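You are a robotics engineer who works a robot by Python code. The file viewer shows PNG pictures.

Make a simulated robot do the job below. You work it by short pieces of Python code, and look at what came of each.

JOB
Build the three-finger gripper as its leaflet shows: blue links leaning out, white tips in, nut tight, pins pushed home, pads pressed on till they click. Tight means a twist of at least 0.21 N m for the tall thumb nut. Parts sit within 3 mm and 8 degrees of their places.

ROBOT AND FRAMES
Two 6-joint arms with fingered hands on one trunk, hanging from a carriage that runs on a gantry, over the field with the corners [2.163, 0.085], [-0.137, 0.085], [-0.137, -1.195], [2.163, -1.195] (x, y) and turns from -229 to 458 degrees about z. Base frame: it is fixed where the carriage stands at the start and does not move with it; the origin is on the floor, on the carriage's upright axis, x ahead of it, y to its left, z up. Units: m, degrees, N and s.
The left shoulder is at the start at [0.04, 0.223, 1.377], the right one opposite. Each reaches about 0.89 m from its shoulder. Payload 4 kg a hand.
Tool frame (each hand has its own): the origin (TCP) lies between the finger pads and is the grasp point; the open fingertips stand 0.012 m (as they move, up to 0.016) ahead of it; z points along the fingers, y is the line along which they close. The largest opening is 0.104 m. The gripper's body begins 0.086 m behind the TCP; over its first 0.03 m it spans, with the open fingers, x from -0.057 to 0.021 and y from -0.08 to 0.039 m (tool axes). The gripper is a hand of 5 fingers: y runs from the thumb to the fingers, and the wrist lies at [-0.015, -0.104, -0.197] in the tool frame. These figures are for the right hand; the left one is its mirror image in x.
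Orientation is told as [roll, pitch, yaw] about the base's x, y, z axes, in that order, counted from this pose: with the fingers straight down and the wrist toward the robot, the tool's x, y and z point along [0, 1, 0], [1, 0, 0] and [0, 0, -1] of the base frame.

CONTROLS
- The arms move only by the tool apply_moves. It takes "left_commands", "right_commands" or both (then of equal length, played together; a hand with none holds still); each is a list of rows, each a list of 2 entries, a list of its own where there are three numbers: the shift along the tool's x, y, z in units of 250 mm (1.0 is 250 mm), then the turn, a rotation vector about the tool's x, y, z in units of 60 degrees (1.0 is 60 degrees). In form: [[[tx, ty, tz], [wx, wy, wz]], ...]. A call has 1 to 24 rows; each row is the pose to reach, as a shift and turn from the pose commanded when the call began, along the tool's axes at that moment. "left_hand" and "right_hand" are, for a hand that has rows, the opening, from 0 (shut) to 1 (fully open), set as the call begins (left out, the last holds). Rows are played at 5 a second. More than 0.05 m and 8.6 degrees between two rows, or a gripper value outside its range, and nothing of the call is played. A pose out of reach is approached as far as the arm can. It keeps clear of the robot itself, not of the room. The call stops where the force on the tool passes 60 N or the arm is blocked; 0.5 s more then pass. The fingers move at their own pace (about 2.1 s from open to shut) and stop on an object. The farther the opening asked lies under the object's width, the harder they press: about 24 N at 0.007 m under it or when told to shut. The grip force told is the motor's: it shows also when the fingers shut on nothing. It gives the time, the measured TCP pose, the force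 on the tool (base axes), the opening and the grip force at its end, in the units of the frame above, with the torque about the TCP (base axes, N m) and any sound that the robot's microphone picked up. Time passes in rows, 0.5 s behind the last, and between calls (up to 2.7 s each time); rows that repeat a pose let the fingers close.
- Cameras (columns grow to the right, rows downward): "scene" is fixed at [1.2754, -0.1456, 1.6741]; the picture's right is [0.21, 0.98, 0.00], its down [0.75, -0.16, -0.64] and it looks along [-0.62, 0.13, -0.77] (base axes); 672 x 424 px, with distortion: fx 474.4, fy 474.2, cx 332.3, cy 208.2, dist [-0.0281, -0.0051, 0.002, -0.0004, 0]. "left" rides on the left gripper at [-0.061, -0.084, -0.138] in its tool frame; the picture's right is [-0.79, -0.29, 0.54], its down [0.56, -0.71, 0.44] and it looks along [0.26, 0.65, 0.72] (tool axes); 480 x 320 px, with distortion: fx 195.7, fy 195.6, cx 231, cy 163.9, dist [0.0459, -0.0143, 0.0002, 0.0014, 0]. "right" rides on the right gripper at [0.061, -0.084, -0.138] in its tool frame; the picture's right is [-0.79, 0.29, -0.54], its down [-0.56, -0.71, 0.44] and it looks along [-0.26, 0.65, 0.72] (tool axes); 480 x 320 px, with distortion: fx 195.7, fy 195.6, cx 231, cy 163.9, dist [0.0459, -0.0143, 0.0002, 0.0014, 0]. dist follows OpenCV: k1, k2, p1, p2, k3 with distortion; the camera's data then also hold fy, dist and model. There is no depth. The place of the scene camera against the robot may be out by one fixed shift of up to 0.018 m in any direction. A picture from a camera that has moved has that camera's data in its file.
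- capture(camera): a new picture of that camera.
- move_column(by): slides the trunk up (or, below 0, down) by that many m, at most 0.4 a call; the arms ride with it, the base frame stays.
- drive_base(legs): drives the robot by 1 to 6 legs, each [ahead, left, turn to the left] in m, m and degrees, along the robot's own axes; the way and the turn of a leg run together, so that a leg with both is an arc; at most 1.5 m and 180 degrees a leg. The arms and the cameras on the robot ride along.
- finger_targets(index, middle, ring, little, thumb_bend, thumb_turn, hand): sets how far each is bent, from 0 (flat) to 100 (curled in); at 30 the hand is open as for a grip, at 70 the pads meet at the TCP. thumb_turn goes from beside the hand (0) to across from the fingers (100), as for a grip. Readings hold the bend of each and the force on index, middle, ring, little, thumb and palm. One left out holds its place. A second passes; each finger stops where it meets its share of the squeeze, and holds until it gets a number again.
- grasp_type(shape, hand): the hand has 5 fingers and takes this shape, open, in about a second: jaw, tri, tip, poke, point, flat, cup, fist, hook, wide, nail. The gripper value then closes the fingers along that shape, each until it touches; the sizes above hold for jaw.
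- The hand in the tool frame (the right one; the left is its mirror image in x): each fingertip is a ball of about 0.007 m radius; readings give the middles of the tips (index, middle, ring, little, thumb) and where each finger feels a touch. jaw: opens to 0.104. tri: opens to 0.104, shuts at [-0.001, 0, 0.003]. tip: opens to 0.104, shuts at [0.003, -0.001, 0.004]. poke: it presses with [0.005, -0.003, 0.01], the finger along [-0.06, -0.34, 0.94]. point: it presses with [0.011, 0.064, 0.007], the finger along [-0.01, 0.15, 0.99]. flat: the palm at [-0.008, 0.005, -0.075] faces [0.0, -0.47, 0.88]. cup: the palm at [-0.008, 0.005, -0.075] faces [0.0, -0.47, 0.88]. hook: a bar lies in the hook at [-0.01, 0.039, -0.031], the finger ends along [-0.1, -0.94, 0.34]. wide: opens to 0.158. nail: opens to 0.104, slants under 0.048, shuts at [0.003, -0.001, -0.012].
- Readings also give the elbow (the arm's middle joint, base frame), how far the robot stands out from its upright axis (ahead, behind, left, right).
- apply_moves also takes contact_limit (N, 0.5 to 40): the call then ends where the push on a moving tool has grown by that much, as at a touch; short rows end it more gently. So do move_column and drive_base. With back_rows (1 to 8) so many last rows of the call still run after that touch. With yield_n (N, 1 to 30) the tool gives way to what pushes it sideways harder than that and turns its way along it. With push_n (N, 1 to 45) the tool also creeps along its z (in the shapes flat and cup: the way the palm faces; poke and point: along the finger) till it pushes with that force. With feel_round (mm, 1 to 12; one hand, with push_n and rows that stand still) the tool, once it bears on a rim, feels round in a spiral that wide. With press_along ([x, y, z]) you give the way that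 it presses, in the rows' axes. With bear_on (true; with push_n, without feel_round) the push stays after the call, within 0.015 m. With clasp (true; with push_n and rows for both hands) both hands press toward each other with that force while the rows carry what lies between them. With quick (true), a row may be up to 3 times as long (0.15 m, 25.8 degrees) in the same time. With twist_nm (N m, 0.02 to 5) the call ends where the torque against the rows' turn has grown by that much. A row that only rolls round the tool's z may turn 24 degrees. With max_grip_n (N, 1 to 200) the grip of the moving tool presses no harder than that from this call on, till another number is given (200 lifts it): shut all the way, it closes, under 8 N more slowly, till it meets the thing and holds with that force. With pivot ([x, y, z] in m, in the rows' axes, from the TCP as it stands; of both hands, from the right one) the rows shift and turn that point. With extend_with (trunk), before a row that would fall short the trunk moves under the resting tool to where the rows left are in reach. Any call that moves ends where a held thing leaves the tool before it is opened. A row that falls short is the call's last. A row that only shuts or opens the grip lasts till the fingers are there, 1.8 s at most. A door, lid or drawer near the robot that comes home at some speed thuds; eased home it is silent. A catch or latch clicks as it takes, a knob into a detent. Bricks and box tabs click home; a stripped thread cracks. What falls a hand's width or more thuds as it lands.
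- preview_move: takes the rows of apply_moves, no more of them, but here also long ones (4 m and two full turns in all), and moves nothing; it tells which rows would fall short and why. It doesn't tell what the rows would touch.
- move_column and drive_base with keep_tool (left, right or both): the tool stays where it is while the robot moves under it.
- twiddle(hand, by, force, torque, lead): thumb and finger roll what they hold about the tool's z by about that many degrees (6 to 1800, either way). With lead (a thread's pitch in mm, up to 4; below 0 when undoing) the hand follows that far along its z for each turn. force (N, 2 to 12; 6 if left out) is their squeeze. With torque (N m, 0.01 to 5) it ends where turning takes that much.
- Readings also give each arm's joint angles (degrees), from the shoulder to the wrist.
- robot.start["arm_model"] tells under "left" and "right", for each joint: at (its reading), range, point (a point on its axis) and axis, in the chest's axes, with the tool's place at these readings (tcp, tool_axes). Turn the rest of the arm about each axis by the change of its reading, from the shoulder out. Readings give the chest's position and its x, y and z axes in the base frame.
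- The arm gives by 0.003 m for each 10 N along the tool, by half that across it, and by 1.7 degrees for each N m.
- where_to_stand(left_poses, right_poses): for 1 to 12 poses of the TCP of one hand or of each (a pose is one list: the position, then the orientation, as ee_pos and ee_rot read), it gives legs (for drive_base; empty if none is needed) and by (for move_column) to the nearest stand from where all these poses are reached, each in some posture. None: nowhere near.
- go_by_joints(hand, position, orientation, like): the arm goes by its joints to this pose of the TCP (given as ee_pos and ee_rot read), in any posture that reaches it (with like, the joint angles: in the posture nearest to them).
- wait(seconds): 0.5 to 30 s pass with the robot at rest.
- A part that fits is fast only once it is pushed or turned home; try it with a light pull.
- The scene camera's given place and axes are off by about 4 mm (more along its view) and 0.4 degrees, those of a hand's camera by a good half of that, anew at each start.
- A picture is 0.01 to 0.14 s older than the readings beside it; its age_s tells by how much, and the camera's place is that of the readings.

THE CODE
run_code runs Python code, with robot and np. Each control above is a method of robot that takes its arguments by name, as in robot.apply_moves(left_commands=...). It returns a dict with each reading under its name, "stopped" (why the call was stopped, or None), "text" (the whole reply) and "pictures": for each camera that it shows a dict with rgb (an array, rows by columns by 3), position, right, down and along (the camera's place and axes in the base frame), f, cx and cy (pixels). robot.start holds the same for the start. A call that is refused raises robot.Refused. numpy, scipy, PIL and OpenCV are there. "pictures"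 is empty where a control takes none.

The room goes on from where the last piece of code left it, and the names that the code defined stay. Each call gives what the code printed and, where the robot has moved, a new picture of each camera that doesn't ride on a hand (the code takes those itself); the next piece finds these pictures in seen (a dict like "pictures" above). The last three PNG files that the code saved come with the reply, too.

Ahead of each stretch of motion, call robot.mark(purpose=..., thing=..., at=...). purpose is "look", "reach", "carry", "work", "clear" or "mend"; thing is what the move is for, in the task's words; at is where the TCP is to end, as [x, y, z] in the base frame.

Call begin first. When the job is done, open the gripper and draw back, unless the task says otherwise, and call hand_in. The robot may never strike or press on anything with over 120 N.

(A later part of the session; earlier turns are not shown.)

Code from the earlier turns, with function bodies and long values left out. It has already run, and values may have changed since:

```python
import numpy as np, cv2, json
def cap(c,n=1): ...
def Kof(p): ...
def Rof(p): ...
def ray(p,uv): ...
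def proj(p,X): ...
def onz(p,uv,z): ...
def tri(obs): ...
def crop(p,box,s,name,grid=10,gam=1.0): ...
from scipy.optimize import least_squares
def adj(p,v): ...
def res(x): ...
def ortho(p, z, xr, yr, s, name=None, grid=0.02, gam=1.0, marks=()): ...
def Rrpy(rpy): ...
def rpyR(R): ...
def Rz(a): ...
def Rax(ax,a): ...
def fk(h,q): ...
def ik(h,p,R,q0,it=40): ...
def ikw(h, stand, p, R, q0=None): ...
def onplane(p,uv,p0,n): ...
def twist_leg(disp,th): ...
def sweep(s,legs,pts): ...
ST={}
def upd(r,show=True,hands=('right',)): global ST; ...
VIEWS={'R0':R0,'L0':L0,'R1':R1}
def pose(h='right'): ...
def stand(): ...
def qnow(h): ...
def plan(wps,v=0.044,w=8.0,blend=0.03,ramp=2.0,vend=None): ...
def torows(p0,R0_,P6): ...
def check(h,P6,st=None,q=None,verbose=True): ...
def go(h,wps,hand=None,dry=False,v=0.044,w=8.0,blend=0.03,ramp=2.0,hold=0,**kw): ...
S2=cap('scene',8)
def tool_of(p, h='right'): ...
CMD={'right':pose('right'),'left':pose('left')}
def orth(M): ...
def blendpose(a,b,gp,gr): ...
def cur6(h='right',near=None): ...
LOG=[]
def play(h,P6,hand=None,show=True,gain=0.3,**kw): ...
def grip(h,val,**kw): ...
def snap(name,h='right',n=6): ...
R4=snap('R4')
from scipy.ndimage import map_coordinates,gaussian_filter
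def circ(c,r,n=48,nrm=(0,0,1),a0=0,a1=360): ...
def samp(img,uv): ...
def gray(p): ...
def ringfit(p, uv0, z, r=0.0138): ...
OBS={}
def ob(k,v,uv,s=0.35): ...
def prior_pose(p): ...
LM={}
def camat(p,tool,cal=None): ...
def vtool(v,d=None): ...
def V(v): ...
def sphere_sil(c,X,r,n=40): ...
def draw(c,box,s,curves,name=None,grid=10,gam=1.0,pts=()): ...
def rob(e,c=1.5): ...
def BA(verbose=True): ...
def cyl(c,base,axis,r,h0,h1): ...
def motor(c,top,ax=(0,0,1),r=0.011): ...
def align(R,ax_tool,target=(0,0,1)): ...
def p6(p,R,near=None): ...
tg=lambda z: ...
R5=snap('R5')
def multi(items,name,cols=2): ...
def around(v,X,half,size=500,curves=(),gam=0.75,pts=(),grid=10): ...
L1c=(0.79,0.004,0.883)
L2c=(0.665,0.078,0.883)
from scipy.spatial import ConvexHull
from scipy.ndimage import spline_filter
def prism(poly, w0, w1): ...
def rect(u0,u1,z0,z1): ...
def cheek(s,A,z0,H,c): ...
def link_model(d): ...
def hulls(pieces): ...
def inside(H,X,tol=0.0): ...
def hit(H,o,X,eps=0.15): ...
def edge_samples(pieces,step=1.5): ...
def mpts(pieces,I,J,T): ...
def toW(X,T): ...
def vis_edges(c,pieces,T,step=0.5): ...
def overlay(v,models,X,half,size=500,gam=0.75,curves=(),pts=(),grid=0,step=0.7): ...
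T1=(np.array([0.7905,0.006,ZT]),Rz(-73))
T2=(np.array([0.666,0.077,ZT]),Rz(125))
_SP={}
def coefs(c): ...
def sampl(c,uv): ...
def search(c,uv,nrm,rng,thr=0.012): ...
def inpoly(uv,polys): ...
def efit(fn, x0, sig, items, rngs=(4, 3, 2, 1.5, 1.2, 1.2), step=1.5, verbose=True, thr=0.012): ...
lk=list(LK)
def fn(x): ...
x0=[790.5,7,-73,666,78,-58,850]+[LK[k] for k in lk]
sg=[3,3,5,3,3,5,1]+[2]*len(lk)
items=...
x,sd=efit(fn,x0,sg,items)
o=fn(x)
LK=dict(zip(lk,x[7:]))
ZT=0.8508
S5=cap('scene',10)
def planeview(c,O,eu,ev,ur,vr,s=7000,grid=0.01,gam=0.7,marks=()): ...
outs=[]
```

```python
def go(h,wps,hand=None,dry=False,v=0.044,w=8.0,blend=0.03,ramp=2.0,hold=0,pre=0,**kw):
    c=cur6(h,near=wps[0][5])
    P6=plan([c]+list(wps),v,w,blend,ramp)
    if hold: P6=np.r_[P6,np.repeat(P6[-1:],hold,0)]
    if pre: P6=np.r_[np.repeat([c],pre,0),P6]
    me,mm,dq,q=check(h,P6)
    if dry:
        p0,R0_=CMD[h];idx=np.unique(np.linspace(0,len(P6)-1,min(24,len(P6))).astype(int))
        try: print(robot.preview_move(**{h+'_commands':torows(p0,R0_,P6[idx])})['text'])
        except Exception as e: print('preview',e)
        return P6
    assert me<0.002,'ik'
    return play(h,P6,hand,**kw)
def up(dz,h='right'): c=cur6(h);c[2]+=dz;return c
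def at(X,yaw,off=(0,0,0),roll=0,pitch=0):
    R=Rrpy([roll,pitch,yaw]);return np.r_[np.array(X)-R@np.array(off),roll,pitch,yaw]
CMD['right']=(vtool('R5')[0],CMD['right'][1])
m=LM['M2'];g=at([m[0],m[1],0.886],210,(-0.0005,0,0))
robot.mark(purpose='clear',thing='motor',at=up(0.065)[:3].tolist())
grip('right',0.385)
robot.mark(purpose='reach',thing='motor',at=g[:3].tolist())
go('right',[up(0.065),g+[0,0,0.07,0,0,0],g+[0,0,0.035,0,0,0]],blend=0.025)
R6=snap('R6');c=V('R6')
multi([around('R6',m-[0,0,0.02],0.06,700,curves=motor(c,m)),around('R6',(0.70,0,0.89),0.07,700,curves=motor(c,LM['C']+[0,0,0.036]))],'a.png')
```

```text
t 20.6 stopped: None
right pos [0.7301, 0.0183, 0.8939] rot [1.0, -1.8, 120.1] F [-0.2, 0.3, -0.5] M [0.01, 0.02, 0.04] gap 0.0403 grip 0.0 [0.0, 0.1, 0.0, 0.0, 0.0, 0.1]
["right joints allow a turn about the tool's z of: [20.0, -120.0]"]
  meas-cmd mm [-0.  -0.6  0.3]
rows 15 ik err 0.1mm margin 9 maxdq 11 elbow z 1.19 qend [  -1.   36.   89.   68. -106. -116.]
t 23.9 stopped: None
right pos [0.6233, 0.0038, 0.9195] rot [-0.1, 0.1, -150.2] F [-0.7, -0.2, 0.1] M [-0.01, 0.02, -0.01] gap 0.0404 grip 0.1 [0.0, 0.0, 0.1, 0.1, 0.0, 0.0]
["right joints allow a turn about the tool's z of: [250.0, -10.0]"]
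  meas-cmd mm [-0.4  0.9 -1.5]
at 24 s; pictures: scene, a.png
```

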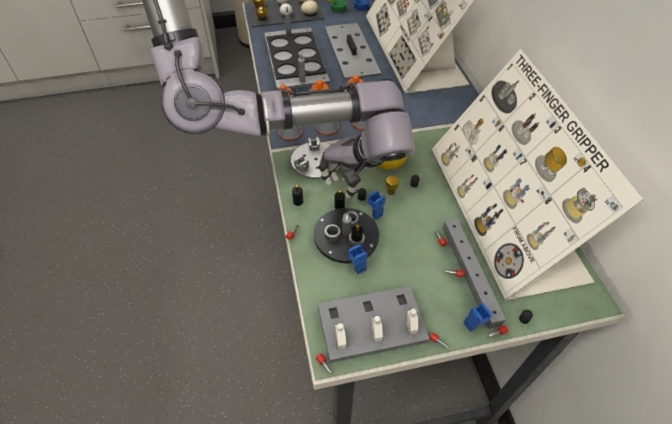

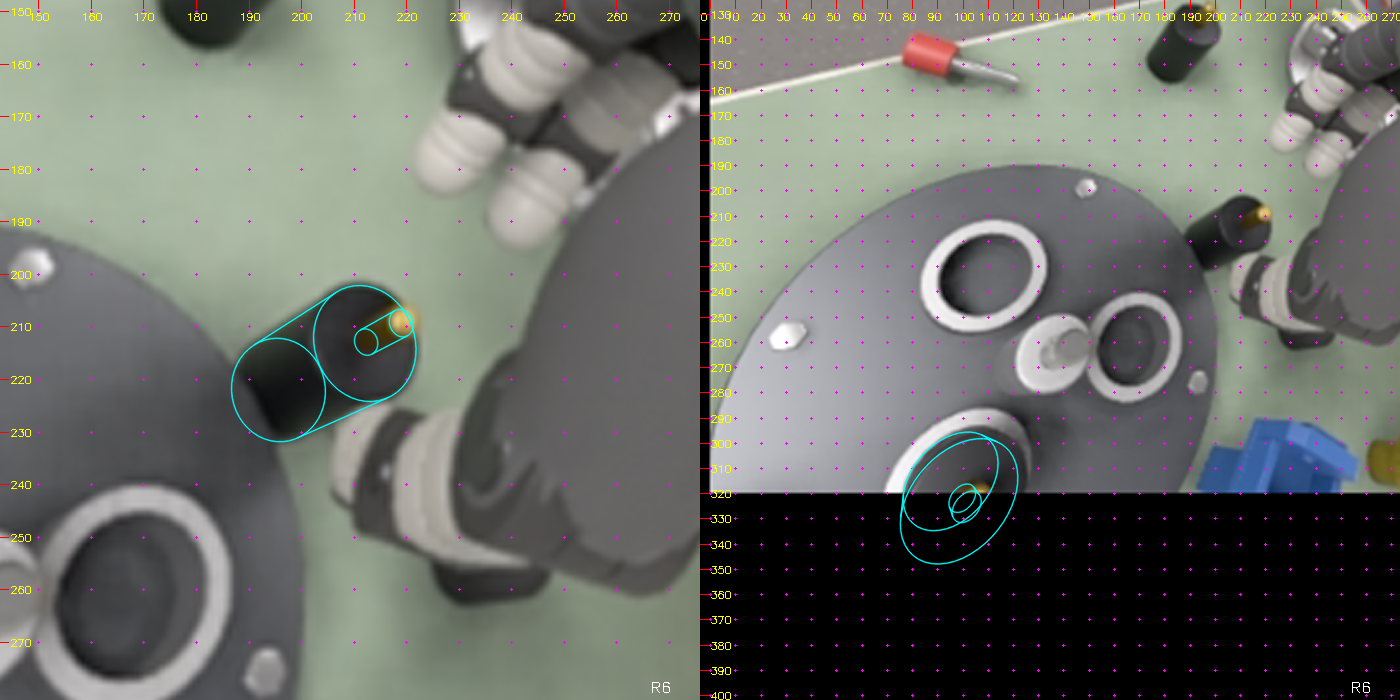

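```python
for k,uv in dict(s1=(148.9,198.6),s2=(193,275.7),s4=(30.5,257.3),M2=(219.6,208.9)).items(): ob(k,'R6',uv,0.4)
for k in 'AB':
    c=V('R6');uv,r=ringfit(c,proj(c,LM[k])[0],LM[k][2]);ob(k,'R6',uv,0.15)
sd=BA()
S6=cap('scene',10);VIEWS['S6']=S6
for k in ['post','A','B','C','M1','M2']: print(k,(LM[k]*1000).round(1))
tp=LM['C']+[0,0,0.036]
multi([around('S6',(0.715,0.008,0.89),0.045,700,curves=lambda c:motor(c,tp),gam=0.6),around('R6',tp-[0.01,0,0.01],0.03,700,curves=lambda c:motor(c,tp)+[(circ(LM['C'],0.016),1)],gam=0.6)],'a.png')
crop(R6,(0,0,480,320),3,'c.png',grid=20)
```

```text
cost 18.6 n 247 126
S [ -2.1  -6.9 -12.8] [ 0.07 -0.31  0.14] sd [3.3 3.4 3.8] [0.22 0.22 0.13]
right [ 2.8 -2.2 -5.8] [ 0.3  -0.02  0.  ] sd [0.5 0.5 0.6] [0.11 0.11 0.13]
left [ 0.8 -1.8 -0.3] [0.28 0.18 0.02] sd [1.4 1.4 1.7] [0.15 0.17 0.15]
  S0 rms 0.16  []
  R0 rms 0.13 [-0.1 -0.2 -0.1] []
  L0 rms 0.11 [-0.  0. -0.] []
  R4 rms 0.09 [-0.1 -0.3  0. ] []
  R5 rms 0.14 [-0.1  0.6 -0. ] []
  R6 rms 0.2 [ 0.3 -0.1  0.1] []
  R1 rms 0.2 [ 0.  -0.3 -0.1] []
  R2 rms 0.14 [0.  0.2 0.1] []
post [ 7.034e+02 -3.000e-01  9.270e+02]
A [703.1 -30.1 878. ]
B [677.   14.9 878. ]
C [729.1  15.  877.9]
M1 [589.8 -84.1 904. ]
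M2 [623.2   3.2 904. ]
at 24 s; pictures: a.png, c.png
```

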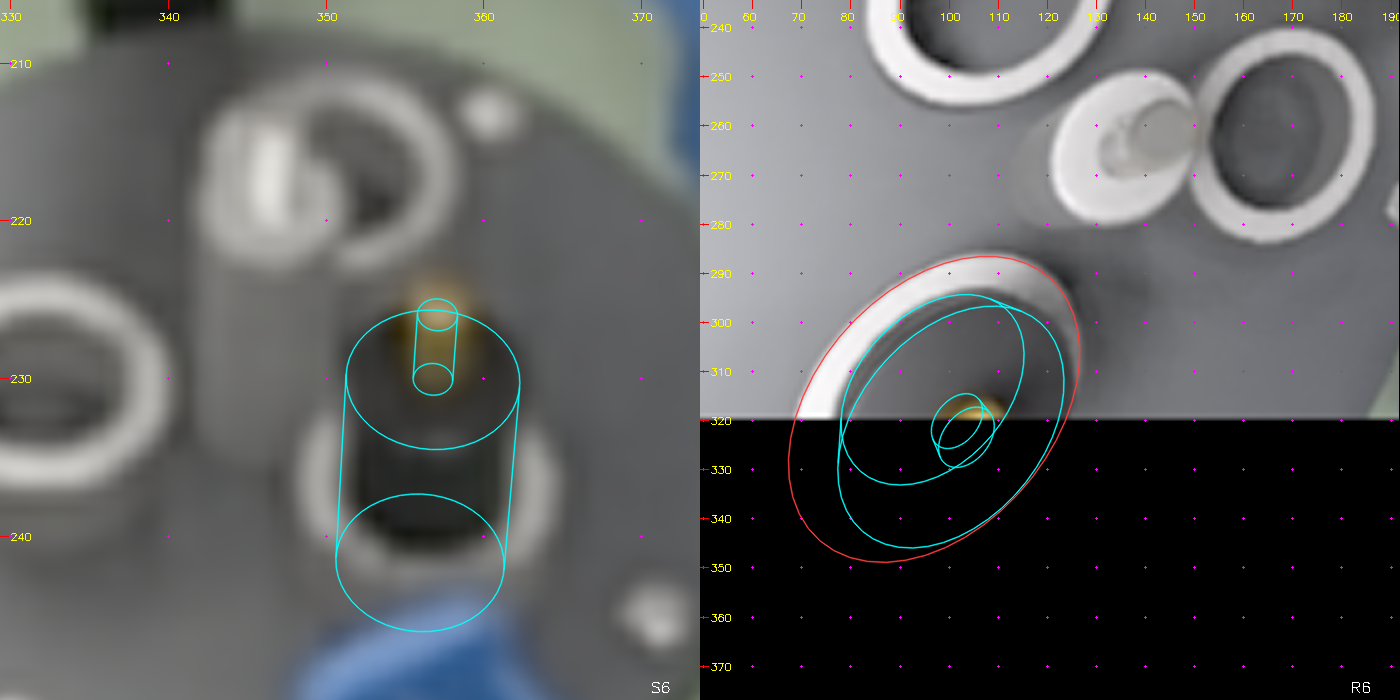

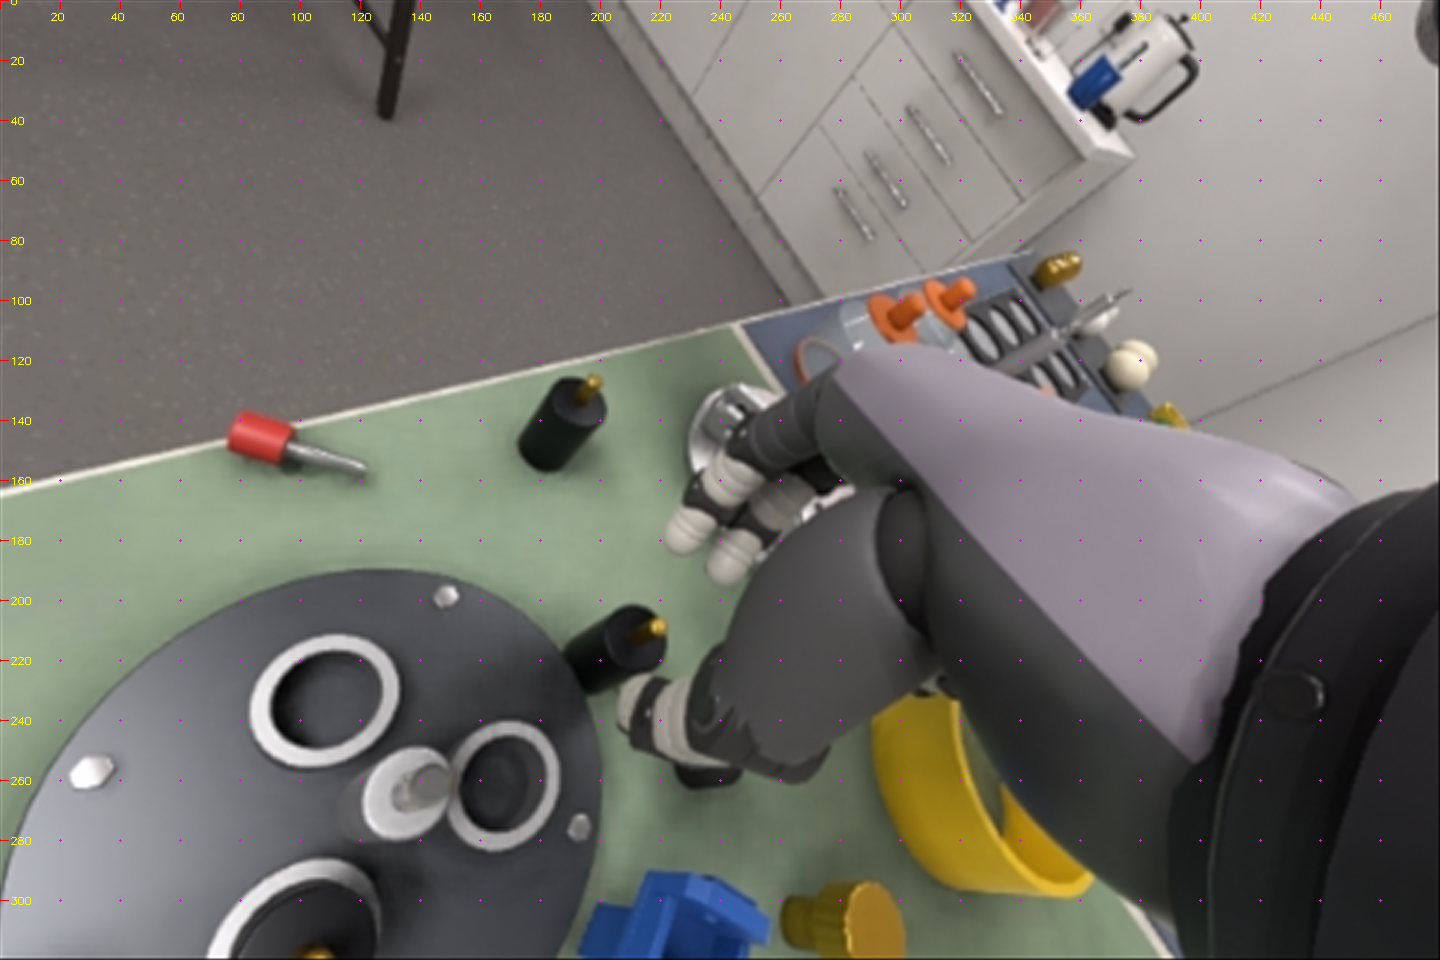

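```python
def sync(v): 
    h=VIEWS[v]['hand'];CMD[h]=(vtool(v)[0],CMD[h][1])
sync('R6')
m=LM['M2'];g=at([m[0],m[1],0.886],210,(-0.0007,0,0))
go('right',[g],v=0.015)
grip('right',0,max_grip_n=12);print(ST['right_fingertips'])
tB=at(np.r_[LM['B'][:2],0.921],215,(-0.0005,0,0))
robot.mark(purpose='carry',thing='motor',at=[*LM['B'][:2],0.897])
go('right',[up(0.048),tB+[0,0,0.012,0,0,0],tB],v=0.02,blend=0.015)
print(ST['right_fingertips'])
R7=snap('R7');S7=cap('scene',10);VIEWS['S7']=S7
t,R=vtool('R7');tp=t+R@[-0.0005,0,-0.018]
multi([around('R7',tp-[0,0,0.03],0.04,700,curves=lambda c:motor(c,tp)+[(circ(LM['B'],0.016),1)],gam=0.6),around('S7',tp-[0,0,0.03],0.045,700,curves=lambda c:motor(c,tp)+[(circ(LM['B'],0.016),1)],gam=0.6)],'a.png')
```

```text
rows 4 ik err 0.1mm margin 9 maxdq 3 elbow z 1.17 qend [   2.   32.   81.   63. -105. -122.]
t 25.1 stopped: None
right pos [0.6226, 0.004, 0.8872] rot [-0.1, 0.1, -150.3] F [-0.4, 0.3, 0.3] M [-0.02, 0.01, -0.01] gap 0.0404 grip 0.1 [0.0, 0.0, 0.0, 0.1, 0.0, 0.1]
["right joints allow a turn about the tool's z of: [270.0, -20.0]"]
  meas-cmd mm [-1.   1.4  1.2]
t 26.6 stopped: None
right pos [0.6231, 0.0036, 0.8875] rot [0.0, 0.2, -150.3] F [-0.6, 0.3, 1.0] M [-0.04, 0.02, 0.0] gap 0.016 grip 8.0 [2.2, 3.4, 0.1, 0.0, 5.9, 0.1]
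["right joints allow a turn about the tool's z of: [270.0, -20.0]"]
  meas-cmd mm [-0.2  0.6  1.1]
[[0.0067, 0.0162, 0.0039], [-0.0094, 0.0151, 0.0051], [-0.0261, -0.0071, -0.0558], [-0.0421, -0.0103, -0.0626], [-0.0001, -0.0166, 0.0033]]
rows 7 ik err 0.0mm margin 5 maxdq 5 elbow z 1.18 qend [   6.   37.   76.   65. -110. -129.]
t 28.5 stopped: None
right pos [0.6777, 0.013, 0.922] rot [0.1, 0.0, -144.9] F [0.0, 0.0, -1.5] M [0.03, 0.01, 0.0] gap 0.0171 grip 12.2 [5.7, 6.4, 0.1, 0.0, 11.9, 0.0]
["right joints allow a turn about the tool's z of: [260.0, -10.0]"]
  meas-cmd mm [ 0.4 -1.5  1. ]
[[0.0067, 0.0162, 0.0039], [-0.0104, 0.0138, 0.003], [-0.0275, -0.0045, -0.0664], [-0.0431, -0.0075, -0.071], [0.0004, -0.0162, 0.0029]]
at 28 s; pictures: scene, a.png
```

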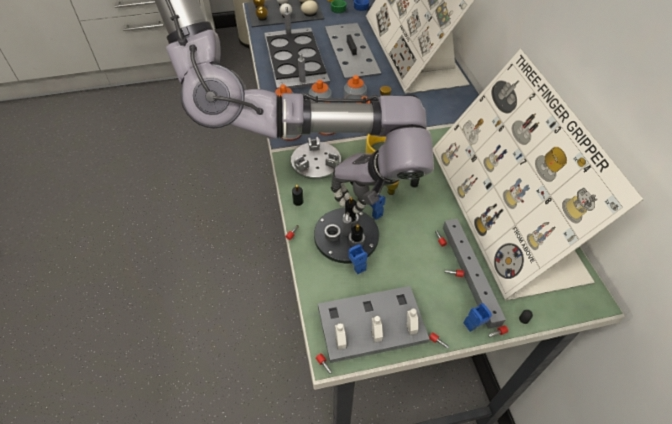

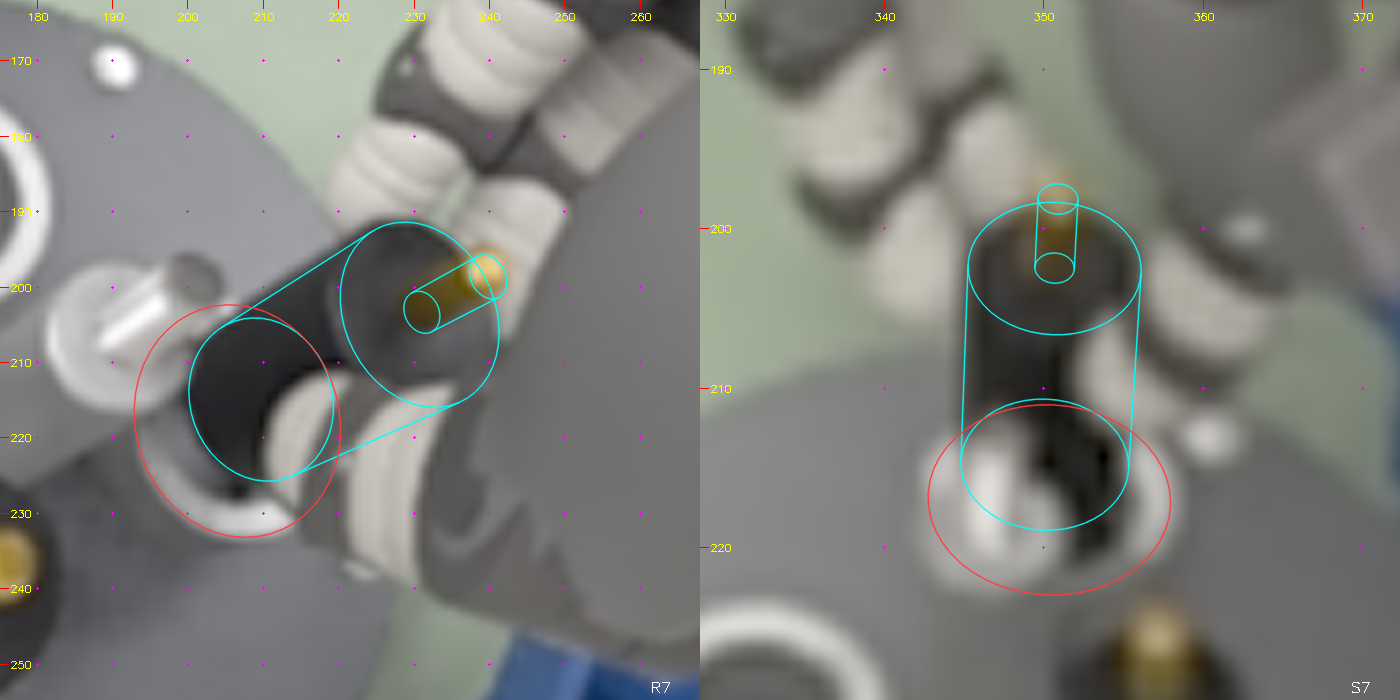

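```python
sync('R7')
tB=lambda z:at(np.r_[LM['B'][:2],z],215,(0.0001,0,0))
print(cur6(near=215),tB(0.9))
r=go('right',[tB(0.916),tB(0.890)],v=0.005,ramp=0,blend=0.003,contact_limit=5)
R8=snap('R8');multi([around('R8',LM['B']+[0,0,0.01],0.05,700,curves=lambda c:motor(c,LM['B']+[0,0,0.0375])+[(circ(LM['B'],0.016),1)],gam=0.6)],'a.png',1)
```

```text
[6.77646858e-01 1.35714842e-02 9.21476486e-01 0.00000000e+00
 0.00000000e+00 2.15000000e+02] [6.76978238e-01 1.49946757e-02 9.00000000e-01 0.00000000e+00
 0.00000000e+00 2.15000000e+02]
rows 7 ik err 0.1mm margin 5 maxdq 1 elbow z 1.19 qend [   9.   33.   68.   59. -108. -134.]
t 30.4 stopped: stopped in row 7 (right hand): the force on the tool changed by as much as was asked; the commanded pose now lies on the row's line, as far along as the tool got
right pos [0.6778, 0.0143, 0.8985] rot [0.1, 0.1, -144.9] F [0.4, 0.2, -0.2] M [-0.01, 0.02, -0.04] gap 0.0172 grip 11.6 [5.5, 7.8, 0.0, 0.0, 12.0, 0.0]
["right joints allow a turn about the tool's z of: [280.0, -10.0]", "stopped in row 7 (right hand): the force on the tool changed by as much as was asked; the commanded pose now lies on the row's line, as far along as the tool got"]
at 30 s; pictures: scene, a.png
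```

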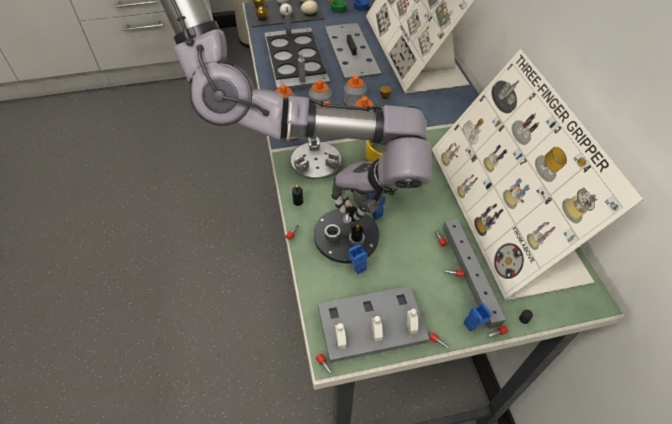

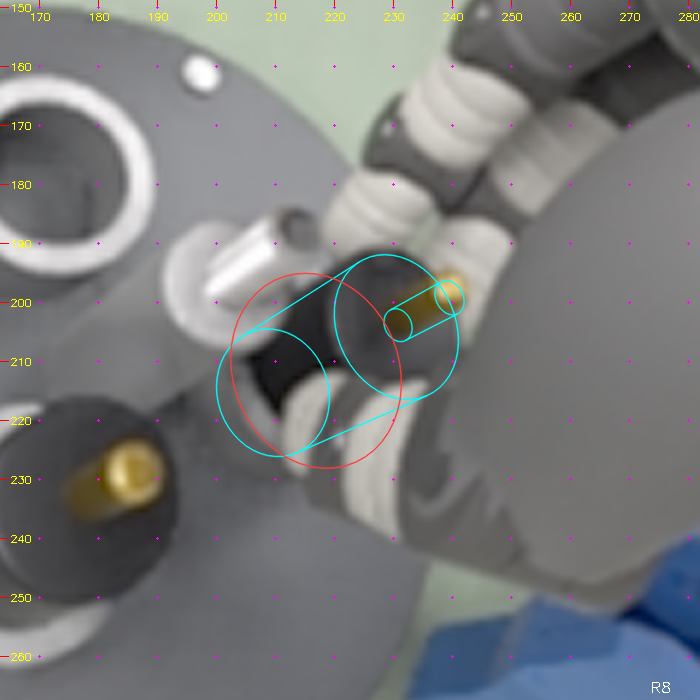

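```python
m=LM['M1'];g=at([m[0],m[1],0.886],10,(-0.0007,0,0))
def qtrace(h,P6,st=None,q=None,every=2):
    st=st or stand();q=qnow(h) if q is None else q
    for i,x in enumerate(P6):
        q,e,mm,pts=ikw(h,st,x[:3],Rrpy(x[3:]),q)
        if i%every==0 or i==len(P6)-1: print(x.round(3).tolist(),q.round(),round(e*1000,1),'elb',pts[2].round(2))
c0=cur6(near=215)
P6=plan([c0,c0+[0,0,0.06,0,0,0],g+[0,0,0.07,0,0,0],g],blend=0.025);qtrace('right',P6,every=3)
tA=at(np.r_[LM['A'][:2],0.921],10)
qtrace('right',plan([g,g+[0,0,0.05,0,0,0],tA]),q=check('right',P6)[3])
```

```text
[0.678, 0.014, 0.916, 0.0, 0.0, 215.0] [   7.   36.   75.   64. -110. -130.] 0.0 elb [ 0.64 -0.2   1.19]
[0.67, 0.006, 0.958, 0.0, 0.0, 197.598] [  -4.   48.   90.   84.  -97. -107.] 0.0 elb [ 0.69 -0.25  1.24]
[0.66, -0.005, 0.958, 0.0, 0.0, 173.926] [-19.  59.  98.  95. -70. -88.] 0.0 elb [ 0.73 -0.29  1.29]
[0.65, -0.017, 0.958, 0.0, 0.0, 150.253] [-36.  70. 107.  99. -39. -67.] 0.1 elb [ 0.76 -0.31  1.35]
[0.64, -0.028, 0.957, 0.0, 0.0, 126.581] [-52.  71. 116.  59. -15. -14.] 0.0 elb [ 0.76 -0.34  1.37]
[0.63, -0.039, 0.957, 0.0, 0.0, 102.909] [-53.  55. 117.  13. -22.  33.] 0.1 elb [ 0.72 -0.4   1.32]
[0.619, -0.05, 0.957, 0.0, 0.0, 79.236] [-49.  40. 121.  -4. -39.  52.] 0.0 elb [ 0.66 -0.45  1.27]
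[0.609, -0.062, 0.957, 0.0, 0.0, 55.564] [-44.  23. 123. -16. -55.  62.] 0.0 elb [ 0.57 -0.46  1.22]
[0.599, -0.073, 0.956, 0.0, 0.0, 31.891] [-38.  10. 122. -28. -70.  72.] 0.0 elb [ 0.49 -0.45  1.18]
[0.59, -0.083, 0.934, 0.0, 0.0, 10.033] [-32.   1. 116. -36. -79.  87.] 0.0 elb [ 0.45 -0.43  1.16]
[0.59, -0.083, 0.886, 0.0, 0.0, 10.0] [-31.   1. 106. -37. -73.  92.] 0.0 elb [ 0.44 -0.42  1.15]
rows 30 ik err 0.1mm margin 5 maxdq 24 elbow z 1.15 qend [-31.   1. 106. -37. -73.  92.]
[0.59, -0.083, 0.901, 0.0, 0.0, 10.0] [-31.   1. 109. -37. -75.  90.] 0.0 elb [ 0.44 -0.42  1.16]
[0.633, -0.063, 0.93, 0.0, 0.0, 10.0] [-30.  11. 113. -27. -81.  90.] 0.0 elb [ 0.5  -0.41  1.16]
[0.693, -0.035, 0.922, 0.0, 0.0, 10.0] [-26.  23. 106. -17. -80.  94.] 0.0 elb [ 0.57 -0.38  1.17]
[0.703, -0.03, 0.921, 0.0, 0.0, 10.0] [-25.  24. 105. -15. -79.  95.] 0.0 elb [ 0.58 -0.37  1.17]
at 30 s; pictures: none, as the robot has not moved
```

```python
robot.mark(purpose='clear',thing='motor',at=up(0.06)[:3].tolist())
grip('right',0.37,show=False)
robot.mark(purpose='reach',thing='motor',at=g[:3].tolist())
c0=cur6(near=215)
P6=plan([c0,c0+[0,0,0.06,0,0,0],g+[0,0,0.07,0,0,0],g+[0,0,0.028,0,0,0]],blend=0.025);check('right',P6);play('right',P6)
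R9=snap('R9');sync('R9')
multi([around('R9',m-[0,0,0.02],0.04,600,curves=lambda c:motor(c,m)),around('R9',(0.70,0,0.89),0.06,600,curves=lambda c:motor(c,LM['C']+[0,0,0.0375])+motor(c,LM['B']+[0,0,0.0375]))],'a.png')
```

```text
rows 29 ik err 0.1mm margin 5 maxdq 24 elbow z 1.16 qend [-32.   1. 112. -36. -77.  89.]
t 38.8 stopped: None
right pos [0.5879, -0.0822, 0.9125] rot [0.0, -0.2, 9.9] F [-0.5, -0.5, 0.3] M [0.0, -0.02, -0.03] gap 0.0386 grip 0.0 [0.0, 0.0, 0.0, 0.0, 0.0, 0.1]
["right joints allow a turn about the tool's z of: [50.0, -220.0]"]
  meas-cmd mm [-1.7  1.2 -1.5]
at 39 s; pictures: scene, a.png
```

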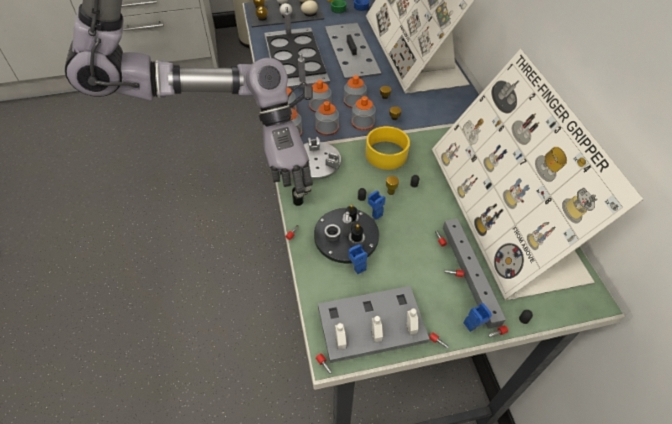

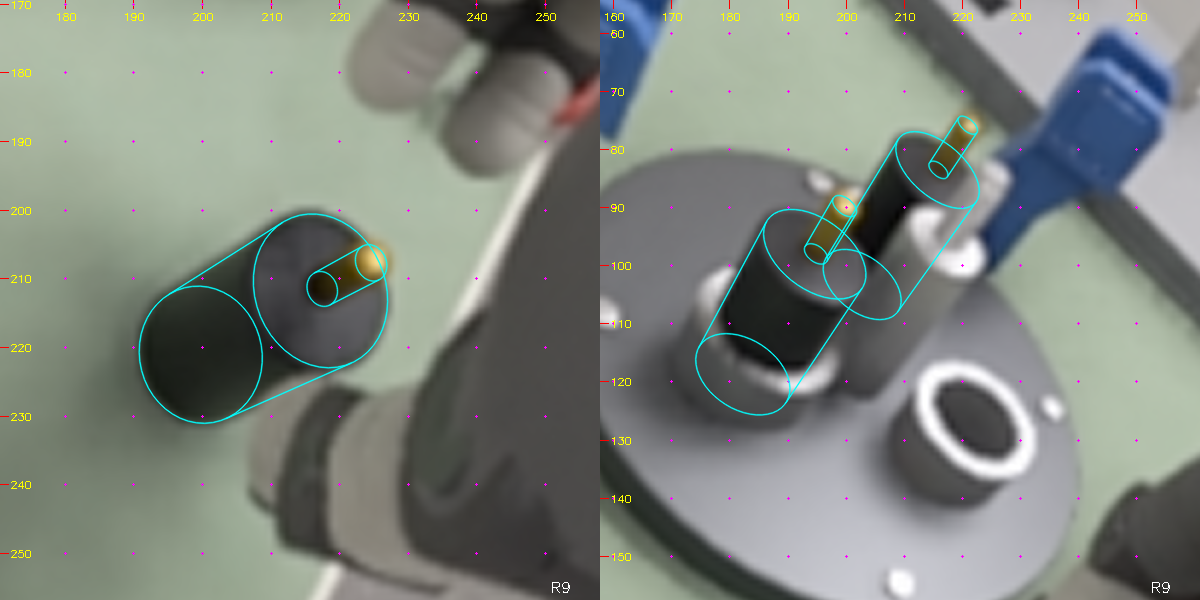

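```python
CMD['right']=blendpose(CMD['right'],LOG[-1][1],0.6,0)
go('right',[g],v=0.015)
grip('right',0,max_grip_n=12);print(ST['right_fingertips'])
tA=lambda z:at(np.r_[LM['A'][:2],z],10,(0,0,0))
robot.mark(purpose='carry',thing='motor',at=[*LM['A'][:2],0.897])
go('right',[up(0.05),tA(0.936),tA(0.921)],v=0.025,blend=0.015)
print(ST['right_fingertips'])
R10=snap('R10');S10=cap('scene',10);VIEWS['S10']=S10
t,R=vtool('R10');tp=t+R@[-0.0005,0,-0.018];print(t-LOG[-1][1][0])
multi([around('R10',tp-[0,0,0.03],0.04,700,curves=lambda c:motor(c,tp,r=0.0115)+[(circ(LM['A'],0.016),1)],gam=0.6),around('S10',tp-[0,0,0.03],0.045,700,curves=lambda c:motor(c,tp,r=0.0115)+[(circ(LM['A'],0.016),1)],gam=0.6)],'a.png')
```

```text
rows 4 ik err 0.0mm margin 24 maxdq 2 elbow z 1.16 qend [-31.   1. 106. -37. -73.  92.]
t 40.1 stopped: None
right pos [0.5891, -0.0823, 0.8837] rot [0.0, -0.2, 10.0] F [0.0, 0.1, -0.1] M [-0.02, 0.02, 0.01] gap 0.0386 grip 0.0 [0.0, 0.0, 0.1, 0.0, 0.1, 0.0]
["right joints allow a turn about the tool's z of: [60.0, -220.0]"]
  meas-cmd mm [-0.5  1.1 -2.3]
t 41.6 stopped: None
right pos [0.5893, -0.0821, 0.8838] rot [0.0, -0.2, 10.0] F [-0.2, 0.6, -0.9] M [-0.02, -0.04, -0.02] gap 0.0187 grip 6.0 [1.7, 1.2, 0.1, 0.0, 3.1, 0.0]
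["right joints allow a turn about the tool's z of: [60.0, -220.0]"]
  meas-cmd mm [-0.2  1.  -1.5]
[[0.0066, 0.0138, 0.0036], [-0.0104, 0.0141, 0.0021], [-0.0257, -0.0071, -0.0563], [-0.0422, -0.0099, -0.0623], [-0.0001, -0.0199, 0.003]]
rows 9 ik err 0.0mm margin 24 maxdq 5 elbow z 1.16 qend [-25.  24. 105. -15. -79.  95.]
t 43.9 stopped: None
right pos [0.7021, -0.0288, 0.9213] rot [0.0, -0.2, 10.0] F [0.1, -0.3, -1.9] M [0.02, -0.03, 0.02] gap 0.0175 grip 11.9 [5.7, 5.4, 0.0, 0.1, 10.6, 0.1]
["right joints allow a turn about the tool's z of: [60.0, -90.0]"]
  meas-cmd mm [-1.   1.3  0.3]
[[0.0066, 0.0138, 0.0036], [-0.0102, 0.0132, 0.0038], [-0.0268, -0.0046, -0.066], [-0.0434, -0.0069, -0.0709], [0.0002, -0.0183, 0.0035]]
[-0.00061006  0.00070379  0.00011007]
at 44 s; pictures: scene, a.png
```

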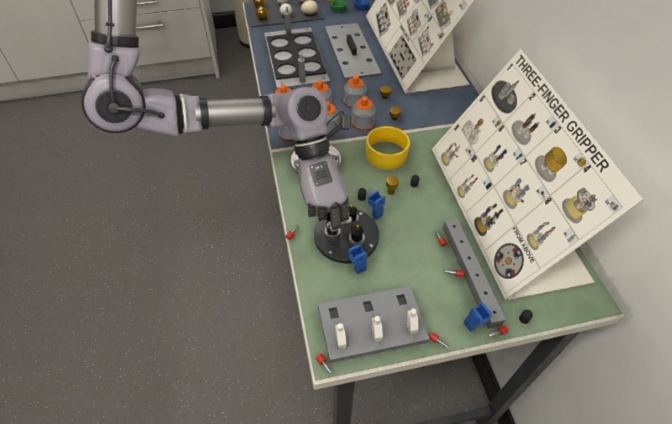

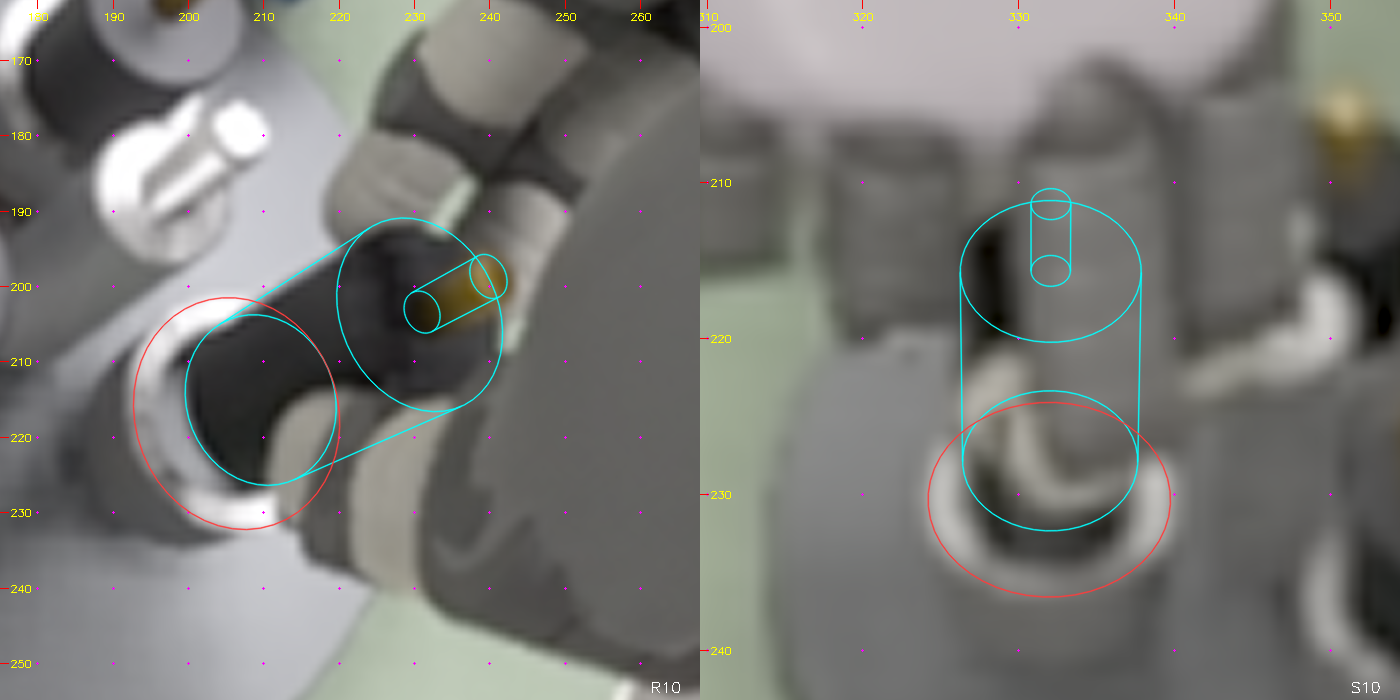

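```python
sync('R10')
tA=lambda z:at(np.r_[LM['A'][:2],z],10,(-0.0005,-0.0014,0))
r=go('right',[tA(0.916),tA(0.888)],v=0.005,ramp=0,blend=0.003,contact_limit=5)
R11=snap('R11')
def cylpc(specs,n=60):
    # specs: list of (r,z0,z1,mode) in mm about local z ; mode 'solid' or 'tube:rin'
    def f(c,T):
        o=T[1].T@(c['position']-T[0])*1e3;X=[];D=[];az=np.arctan2(o[1],o[0]);dist=np.hypot(o[0],o[1])
        for kind,r,z0,z1 in specs:
            al=np.arccos(min(r/max(dist,r*1.001),1))
            if kind=='top': t=np.linspace(0,2*np.pi,n,endpoint=False)
            elif kind=='near': t=az+np.linspace(-al,al,n//2)*0.95
            elif kind=='far': t=az+np.pi+np.linspace(-1,1,n//3)*0.7
            if kind=='side':
                for sg in(1,-1):
                    zz=np.linspace(z0,z1,12)[1:-1];X.append(np.c_[np.full(10,r*np.cos(az+sg*al)),np.full(10,r*np.sin(az+sg*al)),zz]);D.append(np.tile([0,0,1.],(10,1)))
            else: X.append(np.c_[r*np.cos(t),r*np.sin(t),np.full(len(t),z0)]);D.append(np.c_[-np.sin(t),np.cos(t),0*t])
        return np.vstack(X),np.vstack(D)
    return f
def fn(x): return [(cylpc([('top',x[2],x[4],0),('top',x[3],x[4],0),('near',x[2],0,0),('side',x[2],0,x[4])],120),(np.array([x[0]/1e3,x[1]/1e3,ZT]),np.eye(3)))]
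x,sd=efit(fn,[488,151,50,46,48],[4,4,2,2,3],[(0,V(v),1,None) for v in('S0','L0','R4','R5')],rngs=(4,3,2,1.5,1.2));print(x.round(1),sd.round(2));RING=x
def rc(c): b=np.array([x[0]/1e3,x[1]/1e3,ZT]);return cyl(c,b,(0,0,1),x[2]/1e3,0,x[4]/1e3)+[circ(b+[0,0,x[4]/1e3],x[3]/1e3)]
multi([around(v,(x[0]/1e3,x[1]/1e3,0.875),0.07,500,curves=rc) for v in('S0','L0','R4')]+[around('R11',LM['A']+[0,0,0.01],0.05,500,curves=lambda c:motor(c,LM['A']+[0,0,0.0375])+[(circ(LM['A'],0.016),1)],gam=0.6)],'a.png',2)
```

```text
rows 7 ik err 0.1mm margin 37 maxdq 1 elbow z 1.16 qend [-23.  22.  98. -18. -73.  95.]
t 45.8 stopped: stopped in row 7 (right hand): the force on the tool changed by as much as was asked; the commanded pose now lies on the row's line, as far along as the tool got
right pos [0.7049, -0.0294, 0.8969] rot [0.0, -0.2, 10.0] F [-0.4, -0.8, 1.0] M [0.04, 0.04, -0.02] gap 0.0175 grip 12.3 [6.3, 5.9, 0.0, 0.1, 11.5, 0.1]
["right joints allow a turn about the tool's z of: [70.0, -90.0]", "stopped in row 7 (right hand): the force on the tool changed by as much as was asked; the commanded pose now lies on the row's line, as far along as the tool got"]
n/med [(320, 0.79), (253, 0.39), (282, 0.24), (236, 0.28)]
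[485.8 150.1  48.5  48.2  47.2] [0.11 0.12 0.1  0.11 0.1 ]
at 46 s; pictures: scene, a.png
```

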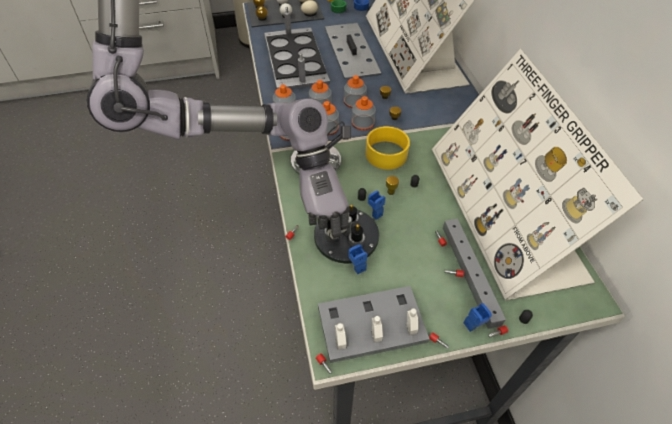

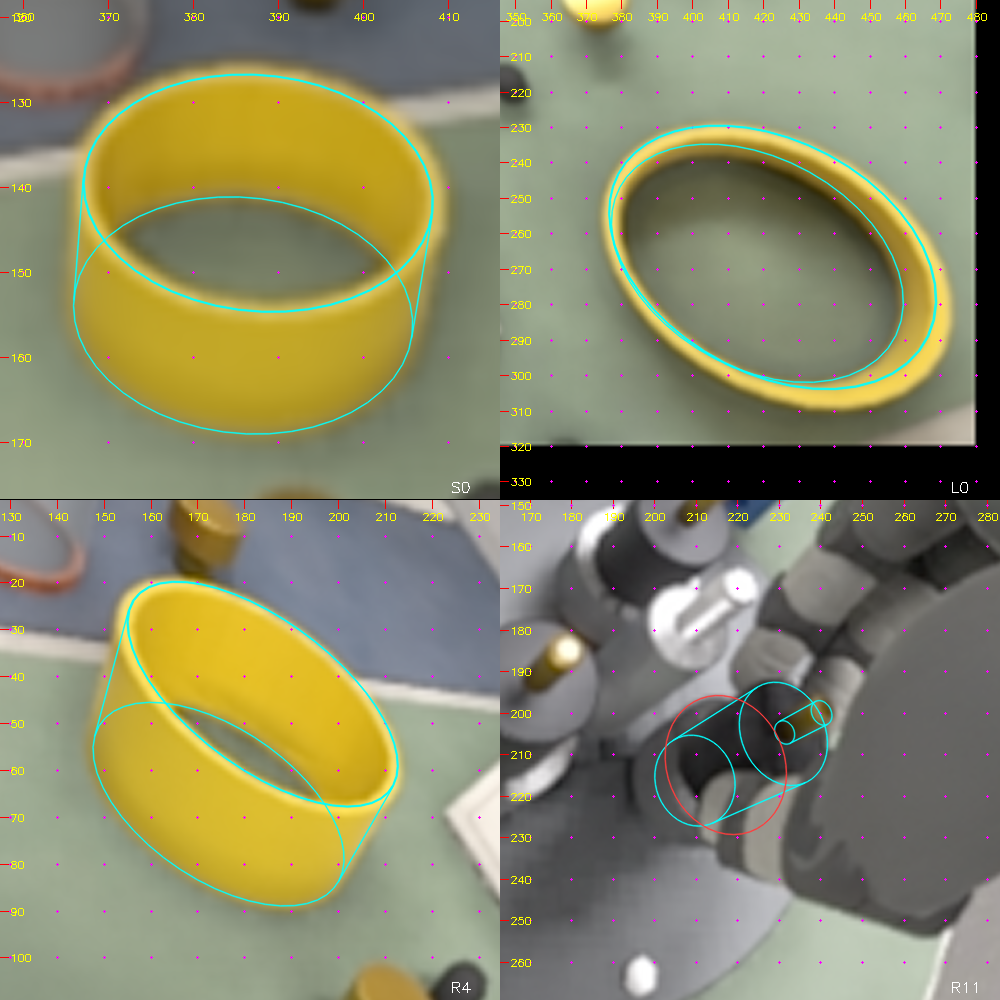

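```python
def fn(x): return [(cylpc([('top',x[2],x[4],0),('top',x[2]-x[3],x[4],0),('near',x[2],0,0),('side',x[2],0,x[4])],120),(np.array([x[0]/1e3,x[1]/1e3,ZT]),np.eye(3)))]
x,sd=efit(fn,[485.8,150.1,50.3,4,47.2],[2,2,1,0.3,2],[(0,V(v),1,None) for v in('S0','L0','R4','R5')],rngs=(1,1,0.8,0.8));print(x.round(1),sd.round(2));RING=x
PC=(0.47,-0.022,0.86)
multi([around(v,PC,0.075,700,gam=0.9) for v in('S0','S6')]+[crop(R4,(0,0,120,120),5.8,None),crop(R5,(0,0,120,120),5.8,None)],'a.png',2)
ortho(V('S0'),0.857,(0.30,0.56),(-0.12,0.26),3500,'b.png')
```

```text
n/med [(318, 0.2), (306, 0.13), (317, 0.3), (264, 0.24)]
[483.3 150.9  51.    4.5  44.7] [0.1  0.08 0.07 0.11 0.11]
at 46 s; pictures: a.png, b.png
```

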